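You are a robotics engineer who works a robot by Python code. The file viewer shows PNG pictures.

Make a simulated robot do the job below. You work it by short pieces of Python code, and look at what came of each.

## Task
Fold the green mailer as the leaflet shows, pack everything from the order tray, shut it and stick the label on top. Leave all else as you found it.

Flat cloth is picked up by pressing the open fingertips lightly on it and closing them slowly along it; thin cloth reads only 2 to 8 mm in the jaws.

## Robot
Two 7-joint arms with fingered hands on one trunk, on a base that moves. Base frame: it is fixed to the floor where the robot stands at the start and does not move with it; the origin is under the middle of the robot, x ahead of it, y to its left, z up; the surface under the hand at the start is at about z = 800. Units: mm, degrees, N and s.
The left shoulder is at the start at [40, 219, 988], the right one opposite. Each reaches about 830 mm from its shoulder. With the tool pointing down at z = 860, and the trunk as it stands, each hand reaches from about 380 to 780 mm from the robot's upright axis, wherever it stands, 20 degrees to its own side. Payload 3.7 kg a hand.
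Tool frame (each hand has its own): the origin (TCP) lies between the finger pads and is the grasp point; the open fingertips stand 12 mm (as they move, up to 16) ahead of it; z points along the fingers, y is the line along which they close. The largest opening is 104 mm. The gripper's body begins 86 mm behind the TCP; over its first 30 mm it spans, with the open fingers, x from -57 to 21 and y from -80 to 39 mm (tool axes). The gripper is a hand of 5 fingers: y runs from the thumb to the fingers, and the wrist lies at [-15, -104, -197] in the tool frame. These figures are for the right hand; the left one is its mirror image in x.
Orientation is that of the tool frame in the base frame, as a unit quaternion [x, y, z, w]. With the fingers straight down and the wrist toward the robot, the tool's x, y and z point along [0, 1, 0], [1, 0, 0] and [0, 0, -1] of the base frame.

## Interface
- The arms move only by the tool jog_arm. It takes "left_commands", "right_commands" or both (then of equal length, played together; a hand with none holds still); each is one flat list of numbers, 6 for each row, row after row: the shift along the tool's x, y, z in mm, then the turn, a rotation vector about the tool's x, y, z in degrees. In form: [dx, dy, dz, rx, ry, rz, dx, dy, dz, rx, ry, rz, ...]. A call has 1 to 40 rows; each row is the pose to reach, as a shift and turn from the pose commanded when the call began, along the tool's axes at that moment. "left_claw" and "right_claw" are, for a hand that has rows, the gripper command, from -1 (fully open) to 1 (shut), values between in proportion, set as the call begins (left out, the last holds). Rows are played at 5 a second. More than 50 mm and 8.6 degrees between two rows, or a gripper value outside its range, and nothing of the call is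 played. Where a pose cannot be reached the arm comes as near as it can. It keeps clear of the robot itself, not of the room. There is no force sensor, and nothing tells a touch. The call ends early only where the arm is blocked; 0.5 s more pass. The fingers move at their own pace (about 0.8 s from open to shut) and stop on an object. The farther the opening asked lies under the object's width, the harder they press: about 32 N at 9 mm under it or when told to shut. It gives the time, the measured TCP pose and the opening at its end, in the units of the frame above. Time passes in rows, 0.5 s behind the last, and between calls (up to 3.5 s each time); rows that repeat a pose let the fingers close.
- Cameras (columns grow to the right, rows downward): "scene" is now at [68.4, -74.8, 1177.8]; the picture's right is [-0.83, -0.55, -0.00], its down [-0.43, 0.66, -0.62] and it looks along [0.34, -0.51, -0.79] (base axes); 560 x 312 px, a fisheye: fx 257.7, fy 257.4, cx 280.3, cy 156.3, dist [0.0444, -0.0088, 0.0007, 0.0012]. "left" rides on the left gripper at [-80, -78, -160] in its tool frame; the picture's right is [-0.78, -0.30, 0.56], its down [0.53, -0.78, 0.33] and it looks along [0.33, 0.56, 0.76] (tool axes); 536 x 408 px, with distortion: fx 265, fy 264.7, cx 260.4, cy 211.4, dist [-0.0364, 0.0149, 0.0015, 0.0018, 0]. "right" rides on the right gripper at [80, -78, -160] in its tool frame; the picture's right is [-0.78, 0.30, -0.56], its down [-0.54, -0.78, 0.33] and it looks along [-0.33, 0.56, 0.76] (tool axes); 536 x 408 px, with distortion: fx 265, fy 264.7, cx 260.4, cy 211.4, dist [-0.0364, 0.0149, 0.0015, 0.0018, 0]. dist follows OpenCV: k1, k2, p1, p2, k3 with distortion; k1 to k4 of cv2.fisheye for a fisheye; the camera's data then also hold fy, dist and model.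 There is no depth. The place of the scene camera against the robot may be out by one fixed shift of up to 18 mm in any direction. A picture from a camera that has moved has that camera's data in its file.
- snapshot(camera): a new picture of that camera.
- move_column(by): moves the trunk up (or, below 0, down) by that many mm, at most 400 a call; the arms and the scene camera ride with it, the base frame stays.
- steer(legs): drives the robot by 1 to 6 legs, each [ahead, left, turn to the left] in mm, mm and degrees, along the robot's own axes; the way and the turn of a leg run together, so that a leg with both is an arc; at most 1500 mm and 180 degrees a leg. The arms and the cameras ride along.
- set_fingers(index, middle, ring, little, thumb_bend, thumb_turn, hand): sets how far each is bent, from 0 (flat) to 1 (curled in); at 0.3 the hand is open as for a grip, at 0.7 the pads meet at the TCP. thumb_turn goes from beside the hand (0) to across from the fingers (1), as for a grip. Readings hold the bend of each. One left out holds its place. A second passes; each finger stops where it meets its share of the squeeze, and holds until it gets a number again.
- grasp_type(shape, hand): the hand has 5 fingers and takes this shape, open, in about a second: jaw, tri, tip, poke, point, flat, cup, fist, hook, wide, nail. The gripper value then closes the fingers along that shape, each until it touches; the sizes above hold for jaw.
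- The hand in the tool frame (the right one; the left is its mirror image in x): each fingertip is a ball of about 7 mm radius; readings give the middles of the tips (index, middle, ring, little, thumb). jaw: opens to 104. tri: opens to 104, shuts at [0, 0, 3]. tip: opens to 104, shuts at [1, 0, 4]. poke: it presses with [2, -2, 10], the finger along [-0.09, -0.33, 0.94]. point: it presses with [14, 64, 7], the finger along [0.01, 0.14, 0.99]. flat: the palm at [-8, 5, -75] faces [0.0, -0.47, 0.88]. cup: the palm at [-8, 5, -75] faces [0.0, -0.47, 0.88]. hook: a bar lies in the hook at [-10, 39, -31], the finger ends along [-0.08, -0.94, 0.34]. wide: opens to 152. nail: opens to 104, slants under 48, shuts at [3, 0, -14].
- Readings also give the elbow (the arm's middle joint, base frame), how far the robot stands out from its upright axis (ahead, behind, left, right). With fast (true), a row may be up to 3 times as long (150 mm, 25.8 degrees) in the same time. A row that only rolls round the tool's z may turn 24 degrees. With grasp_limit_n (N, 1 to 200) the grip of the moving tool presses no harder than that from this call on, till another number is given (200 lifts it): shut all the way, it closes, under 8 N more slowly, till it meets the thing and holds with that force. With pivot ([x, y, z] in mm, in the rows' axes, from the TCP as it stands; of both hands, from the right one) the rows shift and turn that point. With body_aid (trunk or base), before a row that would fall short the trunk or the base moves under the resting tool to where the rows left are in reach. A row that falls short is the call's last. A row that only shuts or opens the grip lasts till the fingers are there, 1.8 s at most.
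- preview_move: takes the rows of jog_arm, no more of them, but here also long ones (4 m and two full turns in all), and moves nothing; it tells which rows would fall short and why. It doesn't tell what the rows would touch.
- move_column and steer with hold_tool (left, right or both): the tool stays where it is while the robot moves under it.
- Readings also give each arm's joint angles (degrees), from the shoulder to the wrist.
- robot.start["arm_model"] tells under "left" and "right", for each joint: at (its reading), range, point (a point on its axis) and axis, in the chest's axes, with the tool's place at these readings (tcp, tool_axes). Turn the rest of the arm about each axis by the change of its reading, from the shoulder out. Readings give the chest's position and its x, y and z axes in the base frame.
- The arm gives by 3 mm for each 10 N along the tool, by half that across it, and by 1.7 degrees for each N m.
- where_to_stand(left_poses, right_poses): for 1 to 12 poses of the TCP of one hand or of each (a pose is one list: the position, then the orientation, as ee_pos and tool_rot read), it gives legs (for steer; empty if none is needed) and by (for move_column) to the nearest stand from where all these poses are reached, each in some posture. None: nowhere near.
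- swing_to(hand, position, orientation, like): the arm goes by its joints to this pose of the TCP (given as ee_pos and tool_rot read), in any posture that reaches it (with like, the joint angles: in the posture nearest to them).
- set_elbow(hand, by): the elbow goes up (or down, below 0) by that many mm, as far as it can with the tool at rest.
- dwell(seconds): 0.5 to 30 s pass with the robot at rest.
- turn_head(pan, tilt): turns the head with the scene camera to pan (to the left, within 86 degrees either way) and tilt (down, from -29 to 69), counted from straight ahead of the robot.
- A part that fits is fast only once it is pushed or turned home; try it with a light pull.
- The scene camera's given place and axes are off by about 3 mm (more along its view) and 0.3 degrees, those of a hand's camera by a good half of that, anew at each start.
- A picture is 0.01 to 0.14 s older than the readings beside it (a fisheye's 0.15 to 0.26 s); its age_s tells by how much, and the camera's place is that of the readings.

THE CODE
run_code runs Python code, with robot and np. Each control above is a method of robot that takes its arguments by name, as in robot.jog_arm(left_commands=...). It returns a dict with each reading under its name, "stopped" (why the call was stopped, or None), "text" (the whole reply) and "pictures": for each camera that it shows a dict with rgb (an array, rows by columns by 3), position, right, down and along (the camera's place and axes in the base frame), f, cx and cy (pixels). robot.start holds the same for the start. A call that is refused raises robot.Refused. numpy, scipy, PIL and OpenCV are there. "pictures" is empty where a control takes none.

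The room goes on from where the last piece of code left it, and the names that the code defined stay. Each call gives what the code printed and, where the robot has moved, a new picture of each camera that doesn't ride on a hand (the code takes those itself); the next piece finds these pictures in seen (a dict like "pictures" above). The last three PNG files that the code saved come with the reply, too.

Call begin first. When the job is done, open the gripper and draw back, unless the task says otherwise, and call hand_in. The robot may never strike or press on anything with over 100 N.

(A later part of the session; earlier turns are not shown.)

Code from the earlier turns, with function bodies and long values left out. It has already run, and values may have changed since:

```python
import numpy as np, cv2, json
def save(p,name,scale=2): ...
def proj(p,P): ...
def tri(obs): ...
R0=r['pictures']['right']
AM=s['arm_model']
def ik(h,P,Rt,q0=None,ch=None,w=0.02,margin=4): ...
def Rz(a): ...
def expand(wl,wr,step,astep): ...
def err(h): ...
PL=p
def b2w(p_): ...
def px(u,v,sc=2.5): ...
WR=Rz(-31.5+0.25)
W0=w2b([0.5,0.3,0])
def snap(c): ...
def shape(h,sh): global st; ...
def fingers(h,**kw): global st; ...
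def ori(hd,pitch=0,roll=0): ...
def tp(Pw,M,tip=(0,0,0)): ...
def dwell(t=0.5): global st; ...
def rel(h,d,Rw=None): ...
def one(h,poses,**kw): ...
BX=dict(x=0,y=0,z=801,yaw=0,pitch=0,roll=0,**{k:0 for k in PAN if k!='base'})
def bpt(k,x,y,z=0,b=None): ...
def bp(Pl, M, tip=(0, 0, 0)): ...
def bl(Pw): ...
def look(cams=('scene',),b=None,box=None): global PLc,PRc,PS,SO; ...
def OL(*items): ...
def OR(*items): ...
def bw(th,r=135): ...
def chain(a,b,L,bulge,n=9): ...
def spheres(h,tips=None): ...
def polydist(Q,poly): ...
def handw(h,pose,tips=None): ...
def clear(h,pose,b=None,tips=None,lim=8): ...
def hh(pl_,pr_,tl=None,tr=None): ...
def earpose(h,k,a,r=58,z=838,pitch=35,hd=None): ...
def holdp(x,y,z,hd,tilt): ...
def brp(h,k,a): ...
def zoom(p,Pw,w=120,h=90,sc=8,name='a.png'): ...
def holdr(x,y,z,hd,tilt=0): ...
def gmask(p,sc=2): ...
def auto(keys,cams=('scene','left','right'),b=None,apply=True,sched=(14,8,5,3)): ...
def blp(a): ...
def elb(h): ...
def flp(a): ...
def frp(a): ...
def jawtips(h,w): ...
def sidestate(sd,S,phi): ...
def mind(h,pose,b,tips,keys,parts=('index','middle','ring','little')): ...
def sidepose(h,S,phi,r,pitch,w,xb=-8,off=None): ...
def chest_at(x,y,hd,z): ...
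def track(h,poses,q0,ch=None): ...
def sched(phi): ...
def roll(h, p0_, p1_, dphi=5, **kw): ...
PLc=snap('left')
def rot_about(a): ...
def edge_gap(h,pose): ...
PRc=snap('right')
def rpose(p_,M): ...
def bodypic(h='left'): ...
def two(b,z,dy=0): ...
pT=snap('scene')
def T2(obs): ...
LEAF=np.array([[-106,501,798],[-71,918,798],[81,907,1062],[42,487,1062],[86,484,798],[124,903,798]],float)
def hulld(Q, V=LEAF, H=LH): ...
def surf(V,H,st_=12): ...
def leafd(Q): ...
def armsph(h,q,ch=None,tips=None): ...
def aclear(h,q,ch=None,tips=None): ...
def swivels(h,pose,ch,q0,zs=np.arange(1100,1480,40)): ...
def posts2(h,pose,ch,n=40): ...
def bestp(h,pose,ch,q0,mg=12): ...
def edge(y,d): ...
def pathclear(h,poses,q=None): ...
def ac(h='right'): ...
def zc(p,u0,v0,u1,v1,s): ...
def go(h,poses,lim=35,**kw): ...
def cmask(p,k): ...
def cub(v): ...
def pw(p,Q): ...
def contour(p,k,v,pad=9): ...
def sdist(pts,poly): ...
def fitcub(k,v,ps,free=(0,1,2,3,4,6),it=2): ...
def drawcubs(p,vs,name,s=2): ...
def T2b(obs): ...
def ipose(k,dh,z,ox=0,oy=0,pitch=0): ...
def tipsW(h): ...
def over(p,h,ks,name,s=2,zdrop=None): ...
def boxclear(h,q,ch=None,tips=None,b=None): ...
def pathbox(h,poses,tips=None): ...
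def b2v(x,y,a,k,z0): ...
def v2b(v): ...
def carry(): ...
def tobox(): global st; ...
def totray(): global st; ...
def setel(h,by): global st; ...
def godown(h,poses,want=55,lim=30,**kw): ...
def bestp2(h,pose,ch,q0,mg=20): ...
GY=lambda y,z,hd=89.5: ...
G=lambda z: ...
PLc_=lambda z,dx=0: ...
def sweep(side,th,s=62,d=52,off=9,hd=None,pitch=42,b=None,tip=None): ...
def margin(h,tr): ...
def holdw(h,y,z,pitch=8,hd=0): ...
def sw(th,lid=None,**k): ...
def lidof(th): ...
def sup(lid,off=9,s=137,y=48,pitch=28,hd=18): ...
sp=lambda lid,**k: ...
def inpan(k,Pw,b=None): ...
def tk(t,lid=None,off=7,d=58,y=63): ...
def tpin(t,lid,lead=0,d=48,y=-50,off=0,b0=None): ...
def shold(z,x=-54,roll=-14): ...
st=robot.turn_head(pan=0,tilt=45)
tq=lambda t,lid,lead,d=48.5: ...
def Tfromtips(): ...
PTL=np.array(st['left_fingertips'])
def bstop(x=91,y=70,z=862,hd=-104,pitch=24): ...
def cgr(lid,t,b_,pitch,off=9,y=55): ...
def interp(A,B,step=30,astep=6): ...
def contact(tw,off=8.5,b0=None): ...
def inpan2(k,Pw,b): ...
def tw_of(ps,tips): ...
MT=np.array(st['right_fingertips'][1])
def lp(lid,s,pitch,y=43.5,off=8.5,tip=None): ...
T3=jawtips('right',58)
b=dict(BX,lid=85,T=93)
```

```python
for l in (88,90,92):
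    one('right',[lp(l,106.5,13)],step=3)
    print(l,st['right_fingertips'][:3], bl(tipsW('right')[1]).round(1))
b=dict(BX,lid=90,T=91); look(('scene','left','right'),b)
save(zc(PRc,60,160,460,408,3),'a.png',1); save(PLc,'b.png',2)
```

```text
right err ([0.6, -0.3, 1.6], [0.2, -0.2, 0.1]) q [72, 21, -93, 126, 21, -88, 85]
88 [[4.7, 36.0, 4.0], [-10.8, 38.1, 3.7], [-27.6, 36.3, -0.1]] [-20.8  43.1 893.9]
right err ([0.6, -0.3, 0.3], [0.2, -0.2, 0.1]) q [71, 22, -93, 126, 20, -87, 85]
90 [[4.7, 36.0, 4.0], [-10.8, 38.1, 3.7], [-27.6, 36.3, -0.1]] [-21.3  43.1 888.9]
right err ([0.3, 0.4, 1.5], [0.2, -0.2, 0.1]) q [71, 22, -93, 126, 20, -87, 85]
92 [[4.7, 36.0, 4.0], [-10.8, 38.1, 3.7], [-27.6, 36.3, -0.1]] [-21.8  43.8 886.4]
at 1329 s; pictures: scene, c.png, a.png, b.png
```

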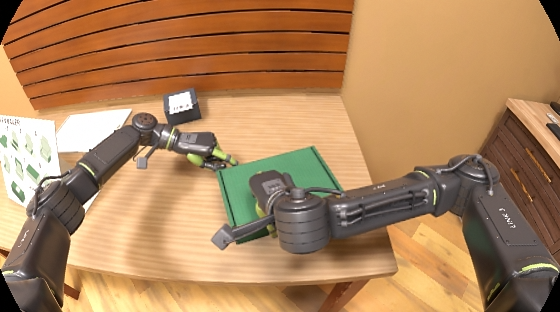

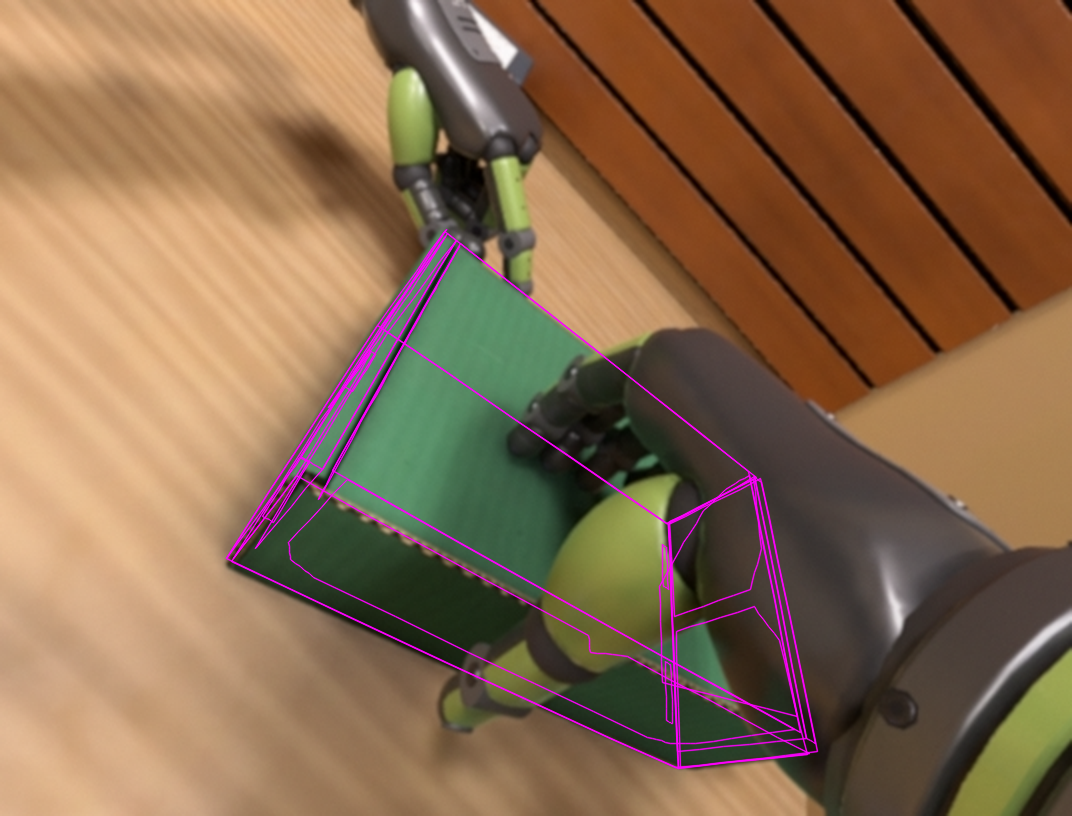

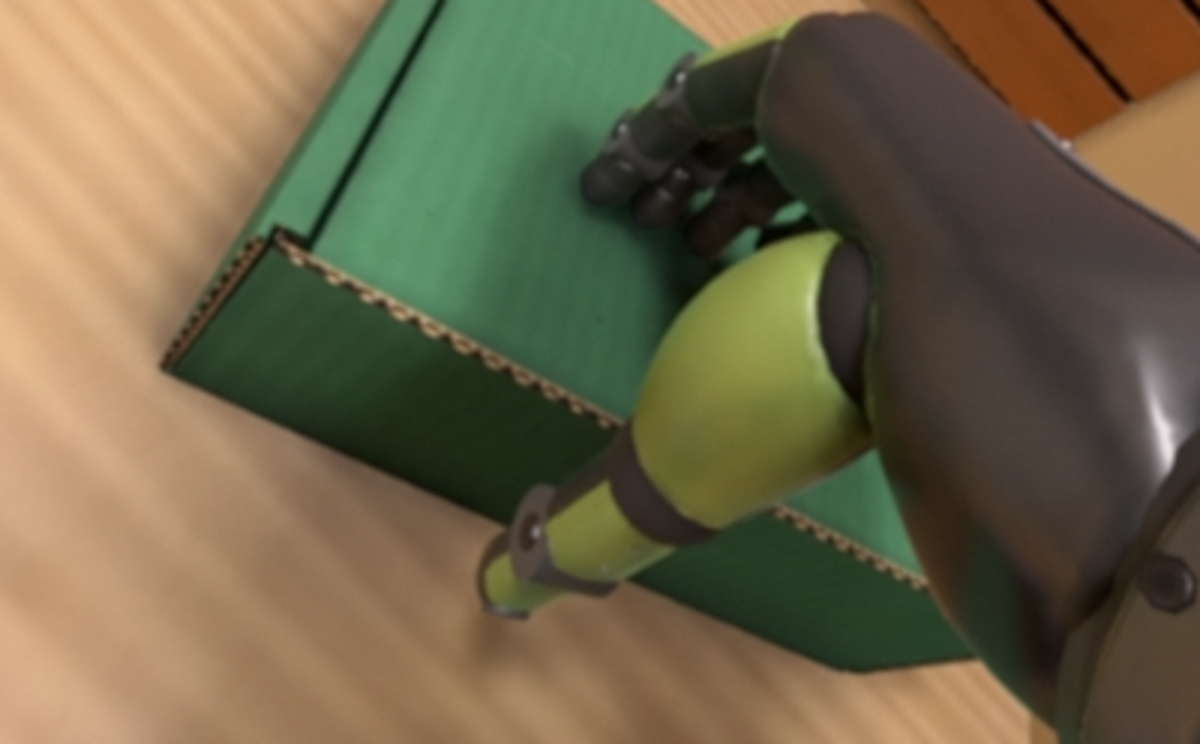

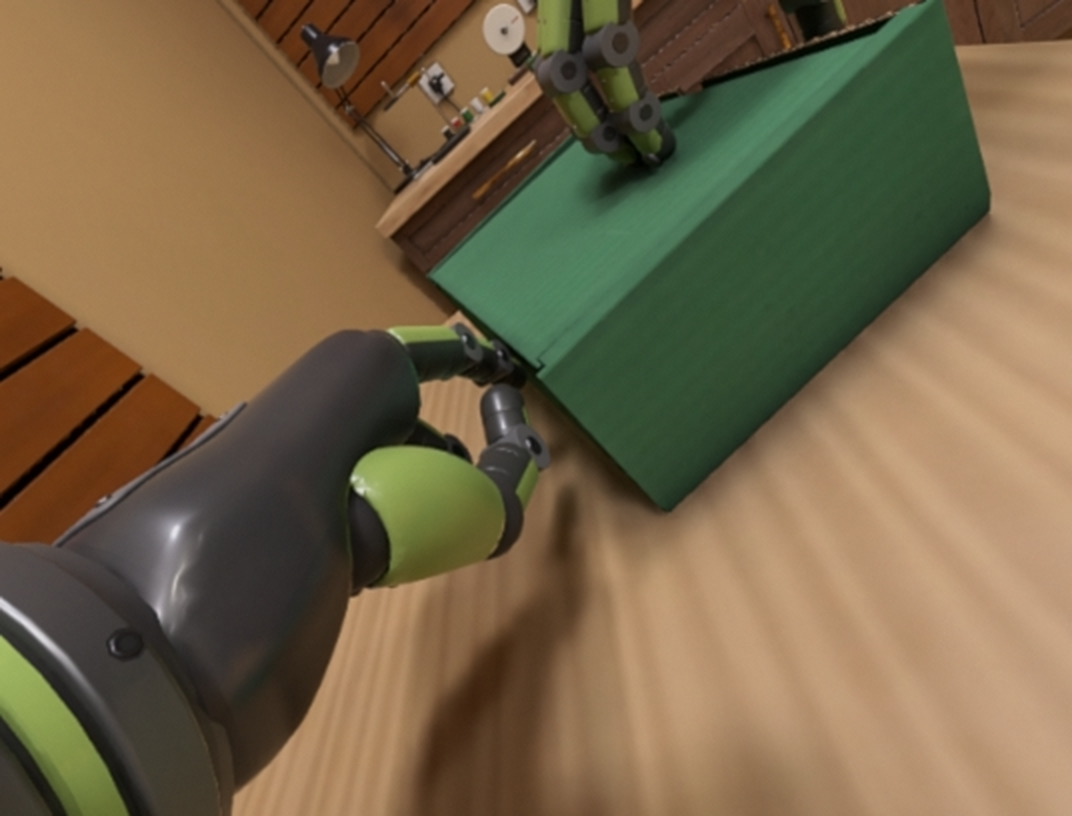

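```python
dwell(1.0)
one('right',[rel('right',[0,0,12])],step=3)
one('right',[rel('right',[0,0,50])],step=15)
dwell(2)
b=dict(BX,lid=90,T=91); look(('scene','left','right'),b)
save(PRc,'c.png',2); save(PLc,'b.png',2)
```

```text
right err ([-0.1, -0.1, 0.9], [0.2, 0.1, 0.0]) q [72, 22, -92, 127, 21, -88, 84]
right err ([-0.7, 0.8, 0.2], [0.2, 0.1, 0.0]) q [77, 21, -86, 129, 30, -92, 83]
at 1334 s; pictures: scene, a.png, c.png, b.png
```

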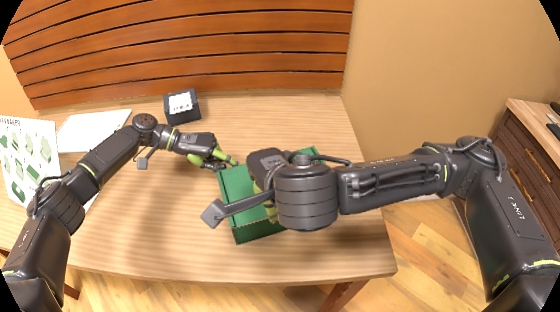

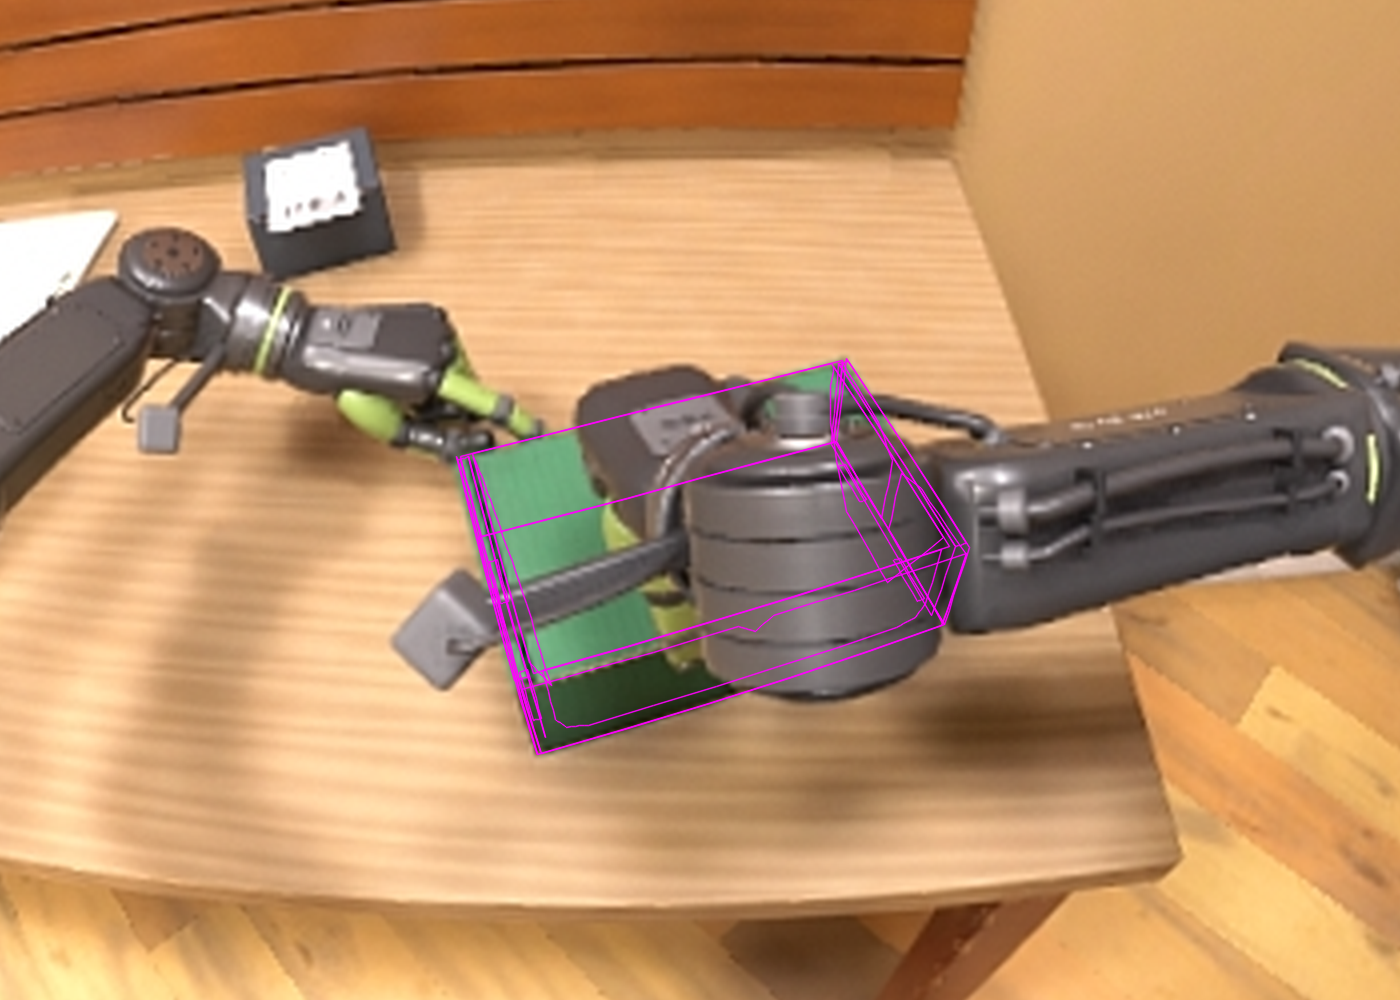

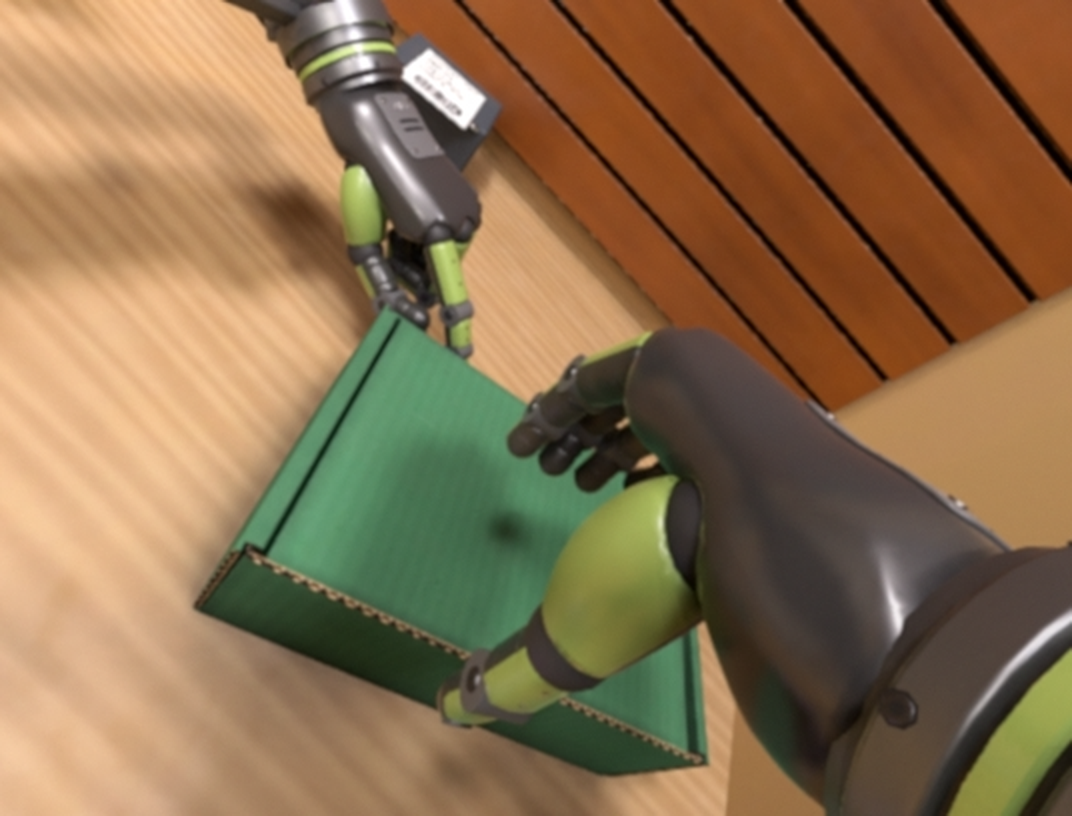

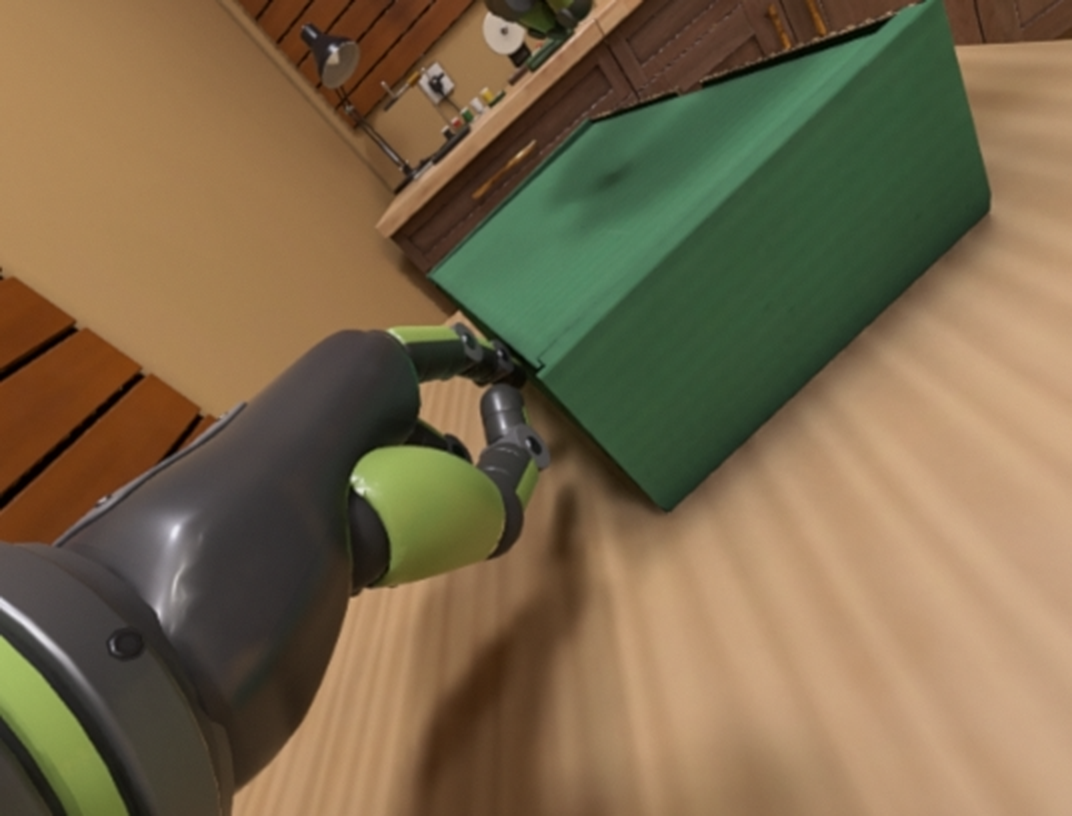

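```python
BX.update(lid=91.3,T=90)
one('left',[bstop(104,70,864,-110)],step=8)
L=[bstop(104,90,930,-108),bp([20,120,1010],ori(-90,20),PTL[0])]
A=pathclear('left',expand(L,None,30,6)['left']); B=pathbox('left',L,PTL)
for a,b_ in zip(A,B): print(a[:2],b_)
Rr=[bp([-40,-120,1040],ori(0,17))]
print(pathbox('right',Rr)[-1])
go('right',Rr)
for ps in L: go('left',[ps],step=25)
look(('scene','left'))
save(PLc,'b.png',2)
```

```text
left err ([-1.1, -0.6, 1.1], [0.1, 0.1, -0.2]) q [64, 31, -67, 44, 130, -77, -93]
(122, 'fore') (((14, 'B', 'indexT'), 179), 0.0, [65, 35, -66, 50, 130, -76, -90])
(114, 'fore') (((28, 'lid', 'indexT'), 195), 0.0, [66, 37, -66, 54, 131, -76, -87])
(107, 'fore') (((47, 'lid', 'indexT'), 211), 0.0, [68, 40, -66, 57, 131, -75, -84])
(105, 'fore') (((59, 'lid', 'indexT'), 218), 0.0, [67, 47, -66, 71, 130, -68, -76])
(110, 'fore') (((75, 'lid', 'indexT'), 229), 0.0, [66, 53, -66, 82, 128, -62, -68])
(123, 'fore') (((90, 'IL', 'indexT'), 244), 0.0, [67, 59, -66, 92, 126, -57, -60])
(141, 'fore') (((105, 'IL', 'indexT'), 262), 0.0, [68, 64, -67, 101, 123, -53, -52])
(163, 'fore') (((121, 'IL', 'indexT'), 281), 0.0, [70, 69, -67, 109, 120, -50, -44])
(((133, 'SR', 'thumbT'), 283), 0.0, [85, 54, -73, 129, 51, -71, 59])
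right err ([0.2, 0.3, 0.6], [-0.1, 0.1, -0.2]) q [85, 53, -73, 129, 50, -72, 59]
right (('leaf', 'index', 629), ('wall', 'ring', 460)) elbow [-115. -529. 1137.]
left err ([-1.3, -1.2, 1.8], [0.3, 0.3, -0.2]) q [68, 40, -66, 57, 131, -76, -83]
left (('leaf', 'fore', 107), ('wall', 'fore', 354)) elbow [-164.  340. 1058.]
left err ([-1.0, -1.4, 1.2], [-0.2, -0.0, 0.1]) q [71, 69, -69, 109, 121, -49, -44]
left (('leaf', 'fore', 163), ('wall', 'palm', 482)) elbow [-283.  429. 1113.]
at 1341 s; pictures: scene, a.png, b.png
```

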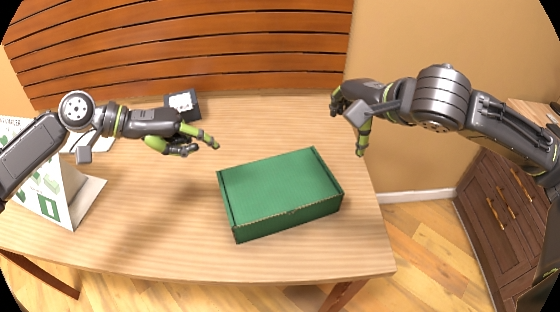

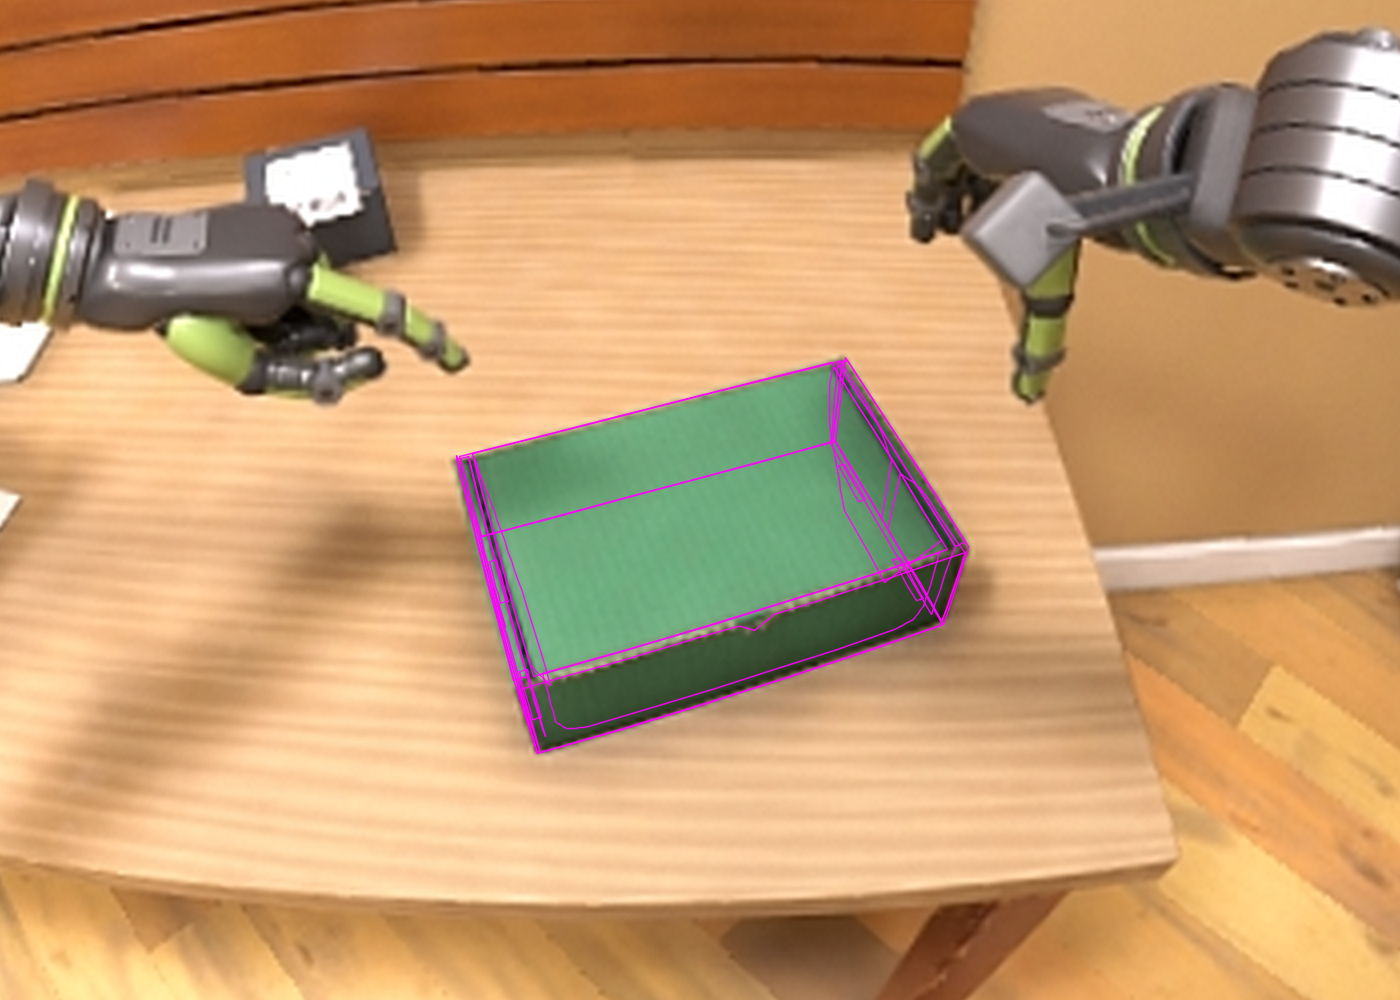

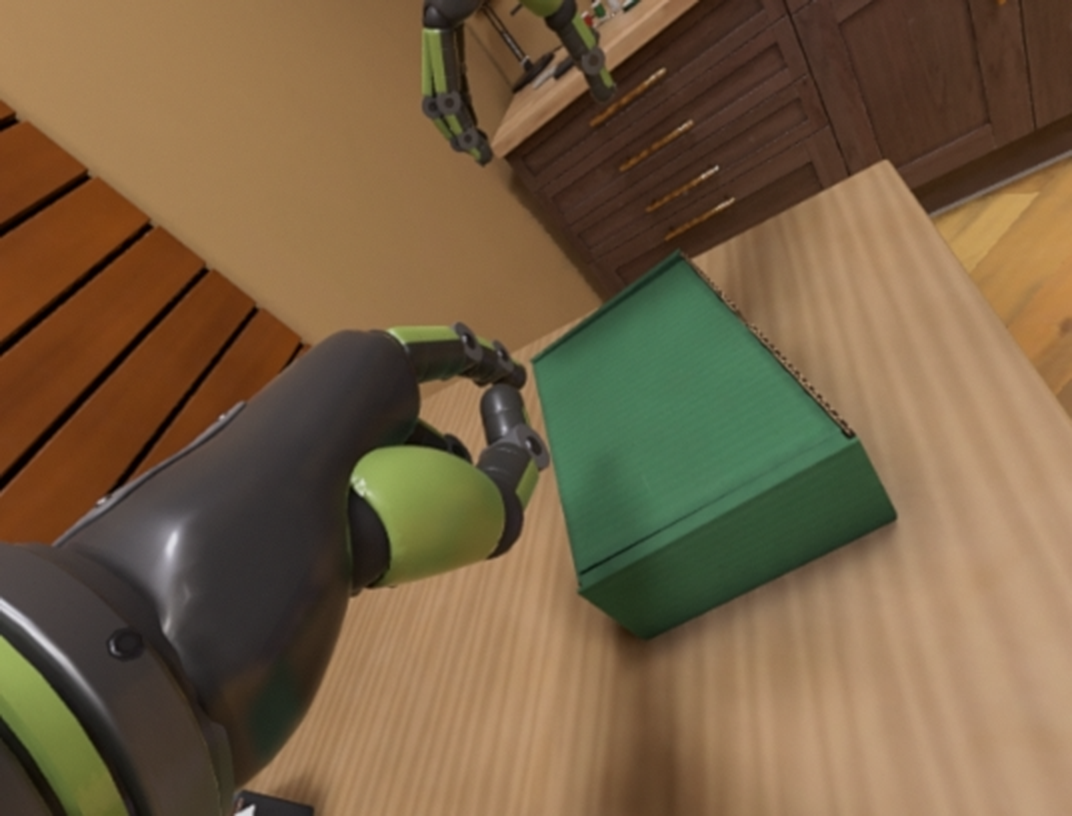

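```python
import os
print(os.getcwd(), sorted(os.listdir('.')))
pics={k:v for k,v in globals().items() if isinstance(v,dict) and 'rgb' in v}
for k,v in pics.items(): print(k,v['rgb'].shape,b2w(v['position']).round(),(WR.T@np.array(v['along'])).round(2))
print(LEAF)
```

```text
/workdir/runs/start0 ['.link', '.mark', '.new', '.shown', 'a.png', 'b.png', 'c.png', 'd.png', 'l.png', 'now.json', 'o.png', 'pics', 'printed.txt', 'r.png', 's.png']
p0 (312, 560, 3) [-306.  203. 1189.] [ 0.6   0.37 -0.71]
S0 (312, 560, 3) [-308.  117. 1178.] [ 0.56 -0.26 -0.79]
L0 (408, 536, 3) [ -38.  206. 1144.] [ 0.3   0.58 -0.76]
R0 (408, 536, 3) [  62.   -5. 1182.] [ 0.65  0.   -0.76]
p (408, 536, 3) [ 214.  600. 1001.] [ 0.33  0.56 -0.76]
pp (408, 536, 3) [  62.   -5. 1182.] [ 0.65  0.   -0.76]
PL (312, 560, 3) [-389.  713. 1221.] [ 0.8  -0.08 -0.59]
seen0 (312, 560, 3) [-306.  203. 1189.] [ 0.6   0.37 -0.71]
p1 (408, 536, 3) [ 171.  709. 1321.] [ 0.54  0.01 -0.84]
p2 (408, 536, 3) [ 187.  718. 1196.] [ 0.45 -0.16 -0.88]
l1 (408, 536, 3) [ -35.  173. 1192.] [ 0.2  -0.   -0.98]
r1 (408, 536, 3) [ -36. -166. 1192.] [ 0.21 -0.   -0.98]
sc (312, 560, 3) [-402.    1. 1327.] [ 0.64  0.   -0.77]
pa (312, 560, 3) [-413.   -0. 1312.] [ 0.64  0.   -0.77]
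pb (312, 560, 3) [-413.   -1. 1312.] [ 0.64  0.   -0.77]
pl (408, 536, 3) [-59.  74. 972.] [ 0.36 -0.55 -0.75]
pr (408, 536, 3) [-377. -142.  769.] [ 0.93  0.35 -0.06]
pla (408, 536, 3) [-59.  74. 972.] [ 0.37 -0.55 -0.75]
pA2 (312, 560, 3) [-413.   -0. 1312.] [ 0.64  0.   -0.77]
PS (312, 560, 3) [-296.  -83. 1334.] [ 0.7   0.06 -0.71]
PLc (408, 536, 3) [ -96.  214. 1112.] [ 0.63 -0.57 -0.52]
pq (408, 536, 3) [-110.  -18.  973.] [ 0.49 -0.44 -0.75]
PRc (408, 536, 3) [-137.    6. 1081.] [ 0.79 -0.   -0.62]
pT (312, 560, 3) [-330.  458. 1419.] [ 0.7   0.36 -0.62]
pS (312, 560, 3) [-372.   72. 1397.] [ 0.62 -0.17 -0.77]
pL (408, 536, 3) [-249.  461. 1354.] [ 0.81  0.06 -0.58]
pR (408, 536, 3) [-206. -285. 1361.] [ 0.64  0.1  -0.76]
p3 (408, 536, 3) [ 233.  856. 1132.] [ 0.49 -0.22 -0.85]
p4 (408, 536, 3) [ 191.  572. 1091.] [ 0.57  0.31 -0.76]
p5 (408, 536, 3) [ 169.  563. 1145.] [ 0.57  0.15 -0.81]
pE (408, 536, 3) [ 196.  598. 1213.] [ 0.5   0.19 -0.85]
pPacked (408, 536, 3) [ -90.  -47. 1202.] [ 0.5  -0.19 -0.84]
pT1 (312, 560, 3) [-343. -103. 1328.] [ 0.7   0.12 -0.71]
[[-106.  501.  798.]
 [ -71.  918.  798.]
 [  81.  907. 1062.]
 [  42.  487. 1062.]
 [  86.  484.  798.]
 [ 124.  903.  798.]]
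at 1341 s; pictures: none, as the robot has not moved
```

```python
save(PL,'a.png',3)
print(os.listdir('pics')[:20], len(os.listdir('pics')))
# rectify the leaflet's face
def rect(p,s=3):
    A=np.array([81,907,1062.]);Bq=np.array([42,487,1062.]);C=np.array([-71,918,798.])
    u=(Bq-A);v=(C-A); Wd=int(np.linalg.norm(u)*s);H=int(np.linalg.norm(v)*s)
    a,b_=np.meshgrid(np.linspace(0,1,Wd),np.linspace(0,1,H))
    P=(A+a[...,None]*u+b_[...,None]*v).reshape(-1,3)@WR.T+W0
    uv=proj(p,P).reshape(H,Wd,2).astype(np.float32)
    return cv2.remap(p['rgb'],uv[...,0],uv[...,1],cv2.INTER_CUBIC)
save(rect(PL),'b.png',1)
```

```text
['1530_scene.json', '645_scene.json', '1451_scene.json', '1554_left.json', '001_scene.png', '308_scene.json', '1658_scene.png', '507_left.png', '266_left.png', '938_right.png', '1285_left.png', '1301_left.png', '321_scene.png', '1451_scene.png', '1571_left.json', '1394_right.png', '1625_left.png', '1655_scene.json', '937_scene.json', '1128_scene.json'] 1232
at 1341 s; pictures: a.png, b.png
```

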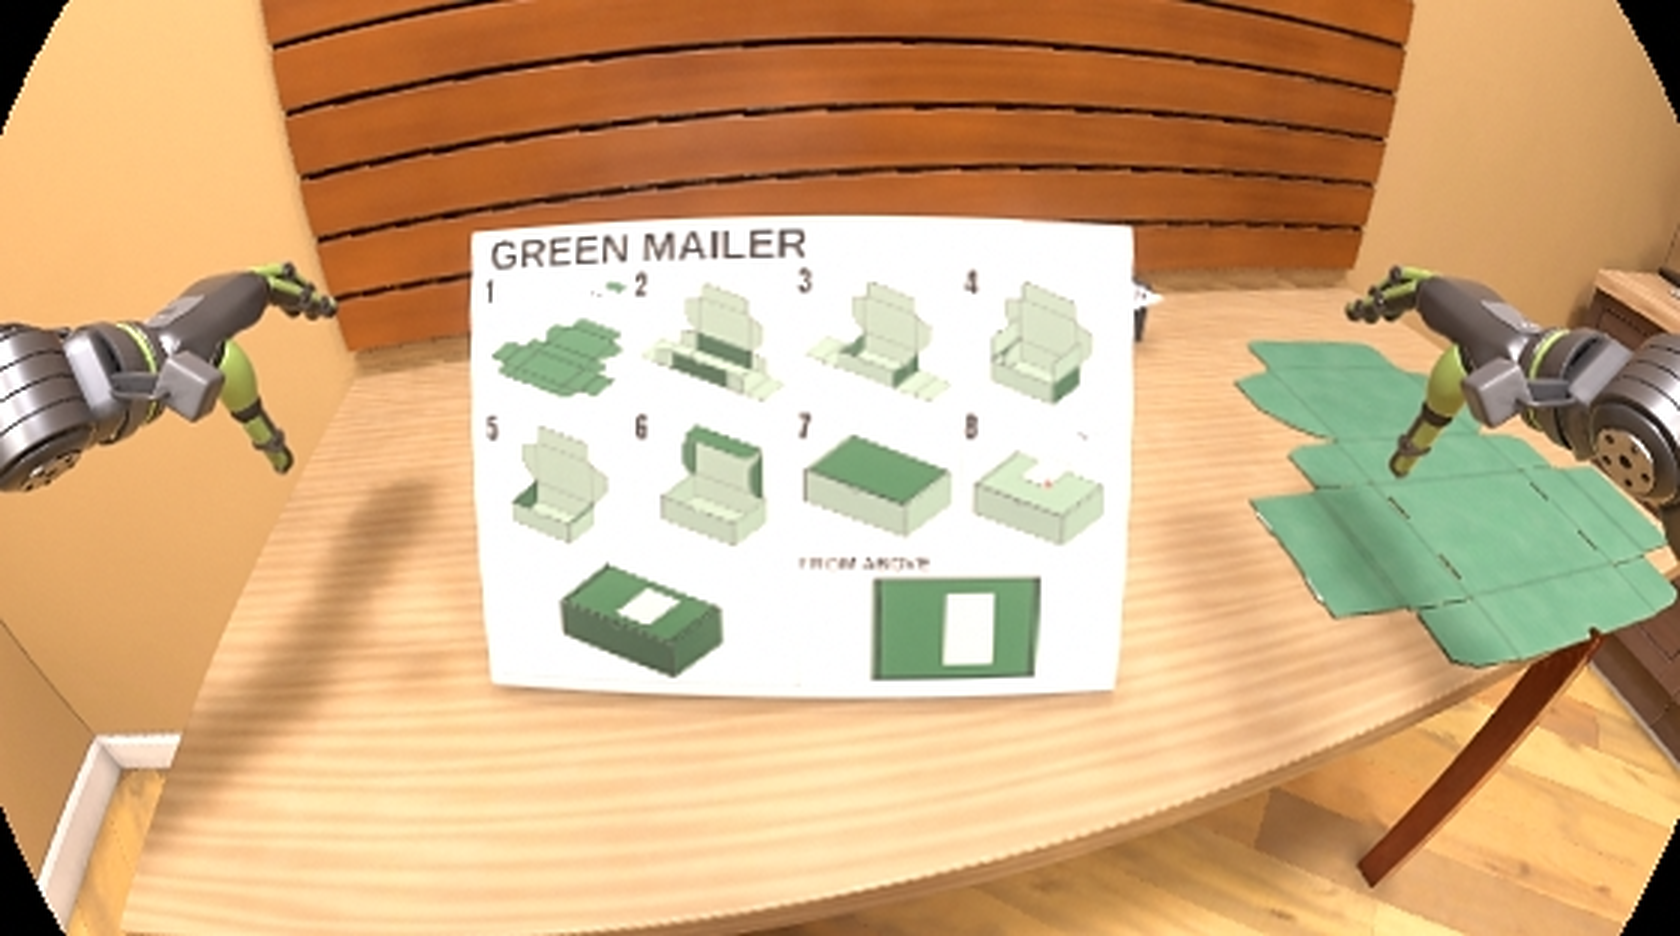

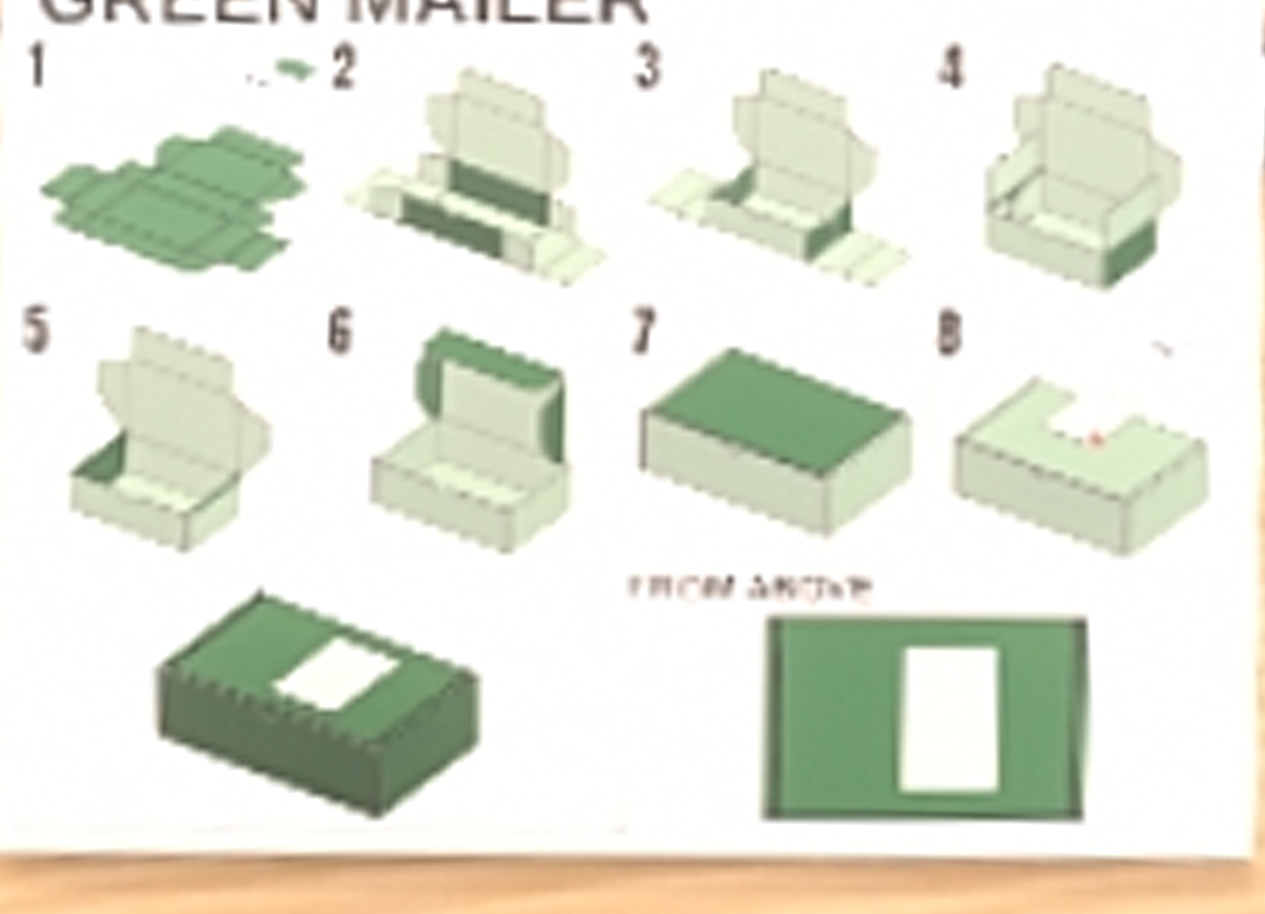

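```python
Rn=snap('right'); Sn=snap('scene')
save(zc(Sn,150,75,220,135,12),'a.png',1)
save(zc(pT,280,60,480,200,5),'b.png',1)
save(R0,'c.png',2)
```

```text
at 1341 s; pictures: a.png, b.png, c.png
```

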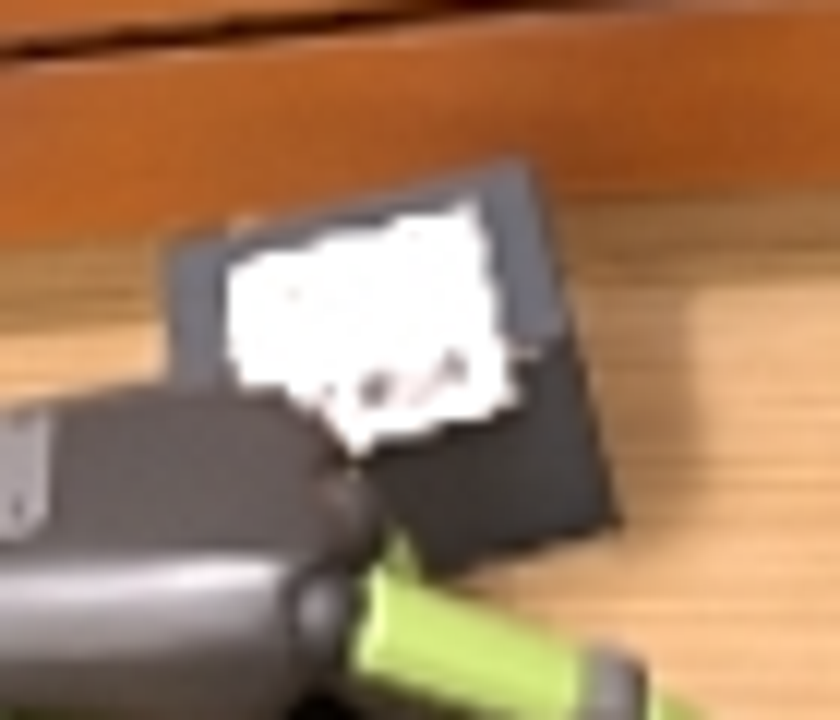

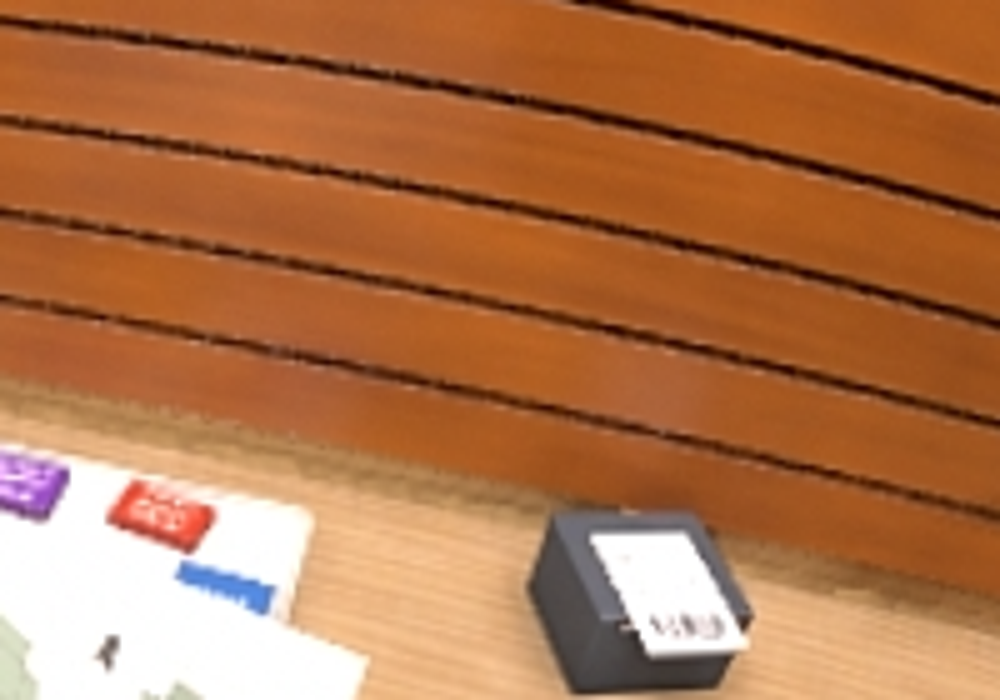

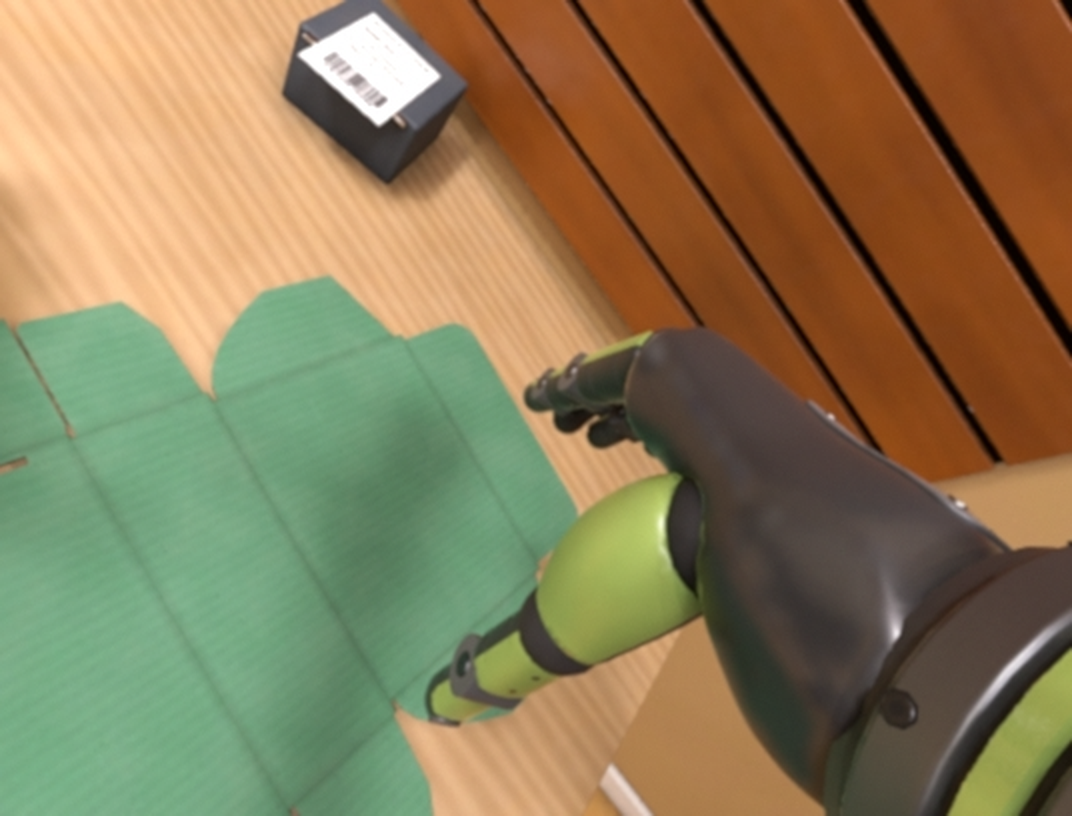

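```python
def zt(u,v): return (280+(u+.5)/5-.5,60+(v+.5)/5-.5)
A={'FL':((298,55),(648,657)),'FR':((379,127),(747,647)),'BR':((441,77),(686,532)),'BL':((373,13),(591,534)),'bFL':((283,93),(572,693)),'bFR':((388,183),(718,686)),'tBR':((467,86),(695,512))}
for k,(a,b_) in A.items():
    X,e=tri([(R0,*px(*a,2)),(pT,*zt(*b_))]); print(k,b2w(X).round(),np.round(e,1))
```

```text
FL [322. 334. 870.] [1. 1.]
FR [360. 267. 870.] [0.5 0.5]
BR [460. 318. 873.] [0.8 0.8]
BL [424. 387. 873.] [0.9 0.9]
bFL [344. 368. 799.] [0. 0.]
bFR [397. 264. 799.] [0.4 0.4]
tBR [492. 312. 870.] [1. 1.]
at 1341 s; pictures: none, as the robot has not moved
```

```python
DP=dict(x=341.,y=300.,yaw=27.3,z=871.)
def dp(Pl,M,tip=(0,0,0)):
    Y=Rz(DP['yaw']); return tp(Y@np.array(Pl,float)+[DP['x'],DP['y'],0],Y@M,tip)
def dl(Pw): return Rz(-DP['yaw'])@(np.array(Pw,float)-[DP['x'],DP['y'],0])
def oriU(hd,down=0): return ori(hd,90-down)@Rz(180)
print(ori(0,90).round(2),oriU(0).round(2),oriU(0,20).round(2))
rng=np.random.default_rng(0)
def sols(h,pose,ch,n=14,tips=None):
    rg=np.array(AM[h]['range']); out=[]
    for i in range(n):
        q0=np.array(st[h+'_joint angles']) if i==0 else rng.uniform(rg[:,0]*0.8,rg[:,1]*0.8)
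        q,e=ik(h,*pose,q0=q0,ch=ch,margin=6,w=0.002)
        if e<1:
            Q,r_,nm=armsph(h,q,ch,tips); on=Q[:,0]>-136-0.123*Q[:,1]-r_; tb=np.where(on,Q[:,2]-r_-800,999)
            out.append((q.round().astype(int).tolist(),round(np.minimum(q-rg[:,0],rg[:,1]-q).min()),aclear(h,q,ch,tips)[0][2],boxclear(h,q,ch,tips)[0][0],round(tb.min()),nm[tb.argmin()],Q[8].round().tolist()))
    return out
TT=jawtips('left',20)
for stand in [(-350,60,10,1080),(-350,30,20,1150)]:
    ch=chest_at(*stand); print(stand)
    for nm,M in [('a62',ori(0,62)),('b0',oriU(0,0))]:
        print(nm)
        for s in sols('left',dp([15,0,871],M),ch,tips=TT)[:6]: print('  ',s)
```

```text
[[ 0.  0.  1.]
 [ 1.  0.  0.]
 [ 0.  1. -0.]] [[ 0. -0.  1.]
 [-1. -0.  0.]
 [ 0. -1. -0.]] [[ 0.   -0.34  0.94]
 [-1.   -0.    0.  ]
 [ 0.   -0.94 -0.34]]
(-350, 60, 10, 1080)
a62
   ([44, 3, -42, 61, -68, -51, 91], 26, 116, 67, 2, 'upper', [-122.0, 329.0, 862.0])
   ([56, 11, -69, 61, 132, 64, -80], 32, 71, 67, 16, 'fore', [-96.0, 374.0, 910.0])
   ([50, 9, -57, 61, -56, -59, 96], 32, 87, 67, 16, 'fore', [-108.0, 358.0, 887.0])
   ([36, -13, -11, 61, -96, -32, 87], 10, 199, 59, -17, 'upper', [-141.0, 247.0, 843.0])
   ([36, -15, -6, 61, -101, -30, 87], 8, 208, 58, -16, 'upper', [-143.0, 235.0, 844.0])
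   ([36, -15, -7, 61, 80, 30, -93], 8, 207, 58, -16, 'upper', [-142.0, 237.0, 844.0])
b0
   ([85, 9, -104, 59, 38, -63, -92], 32, 79, 106, 20, 'middle', [-45.0, 369.0, 1048.0])
   ([50, -13, -15, 59, 151, 67, 39], 10, 186, 76, 20, 'middle', [-92.0, 253.0, 897.0])
   ([58, 2, -46, 59, -4, -72, -122], 25, 111, 97, 20, 'middle', [-75.0, 328.0, 926.0])
   ([101, -1, -140, 59, -117, 48, 104], 7, 133, 106, 20, 'middle', [-37.0, 323.0, 1124.0])
   ([49, -17, -7, 59, 145, 64, 35], 6, 188, 70, 20, 'middle', [-95.0, 233.0, 897.0])
   ([51, -9, -23, 59, -22, -69, -136], 14, 164, 82, 20, 'middle', [-88.0, 275.0, 900.0])
(-350, 30, 20, 1150)
a62
   ([55, -12, -60, 21, 101, 48, -54], 11, 189, 62, 16, 'fore', [-119.0, 261.0, 983.0])
   ([53, -14, -45, 21, -94, -45, 126], 9, 195, 61, 16, 'fore', [-122.0, 254.0, 977.0])
   ([50, -17, -23, 21, -118, -41, 128], 6, 205, 59, 16, 'fore', [-125.0, 240.0, 973.0])
   ([52, -14, -40, 21, -99, -44, 126], 9, 197, 60, 16, 'fore', [-123.0, 251.0, 976.0])
   ([55, -12, -59, 21, -80, -48, 126], 11, 190, 62, 16, 'fore', [-119.0, 261.0, 982.0])
   ([50, -17, -23, 21, 62, 41, -52], 6, 205, 59, 16, 'fore', [-125.0, 240.0, 973.0])
b0
   ([78, -12, -116, 27, 48, -43, -98], 11, 181, 104, 20, 'middle', [-80.0, 274.0, 1076.0])
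   ([73, -11, -96, 27, -150, 46, 76], 12, 179, 103, 20, 'middle', [-86.0, 277.0, 1058.0])
   ([77, -12, -111, 27, 44, -44, -100], 11, 180, 104, 20, 'middle', [-82.0, 275.0, 1072.0])
   ([67, -11, -72, 27, 11, -48, -112], 12, 182, 100, 20, 'middle', [-93.0, 272.0, 1036.0])
   ([60, -17, -33, 27, -21, -48, -125], 6, 188, 94, 20, 'middle', [-102.0, 246.0, 1013.0])
   ([73, -11, -96, 27, -149, 46, 76], 12, 179, 103, 20, 'middle', [-86.0, 277.0, 1058.0])
at 1341 s; pictures: none, as the robot has not moved
```

```python
ps=tp([150,110,1060],ori(5,35))
A=pathclear('left',expand([ps],None,30,6)['left']); print(min(A),A[-1])
ch=chest_at(-360,50,10,1150)
print(aclear('left',A[-1][4],ch),aclear('right',st['right_joint angles'],ch),boxclear('right',st['right_joint angles'],ch))
go('left',[ps])
shape('left','tri'); print(st['left_fingertips'])
print(aclear('left',st['left_joint angles'],ch))
```

```text
(172, 'fore', 474, 0.0, [72, 70, -70, 111, 115, -44, -36]) (173, 'upper', 358, 0.0, [71, 44, -65, 121, 17, -80, 68])
(('leaf', 'fore', 116), ('wall', 'indexT', 311)) (('leaf', 'index', 456), ('wall', 'littleT', 389)) ((140, 'lid', 'thumbT'), 245)
left err ([-1.0, -2.0, 1.1], [-0.2, -0.1, 0.2]) q [75, 46, -70, 122, 18, -80, 72]
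left (('leaf', 'upper', 179), ('wall', 'indexT', 360)) elbow [-174.  366. 1096.]
[[-8.6, 58.5, 3.2], [9.1, 51.2, 4.0], [24.4, -7.0, -56.7], [35.5, -9.4, -62.5], [-1.1, -56.4, 2.9]]
(('leaf', 'fore', 122), ('wall', 'indexT', 315))
at 1345 s; pictures: scene
```

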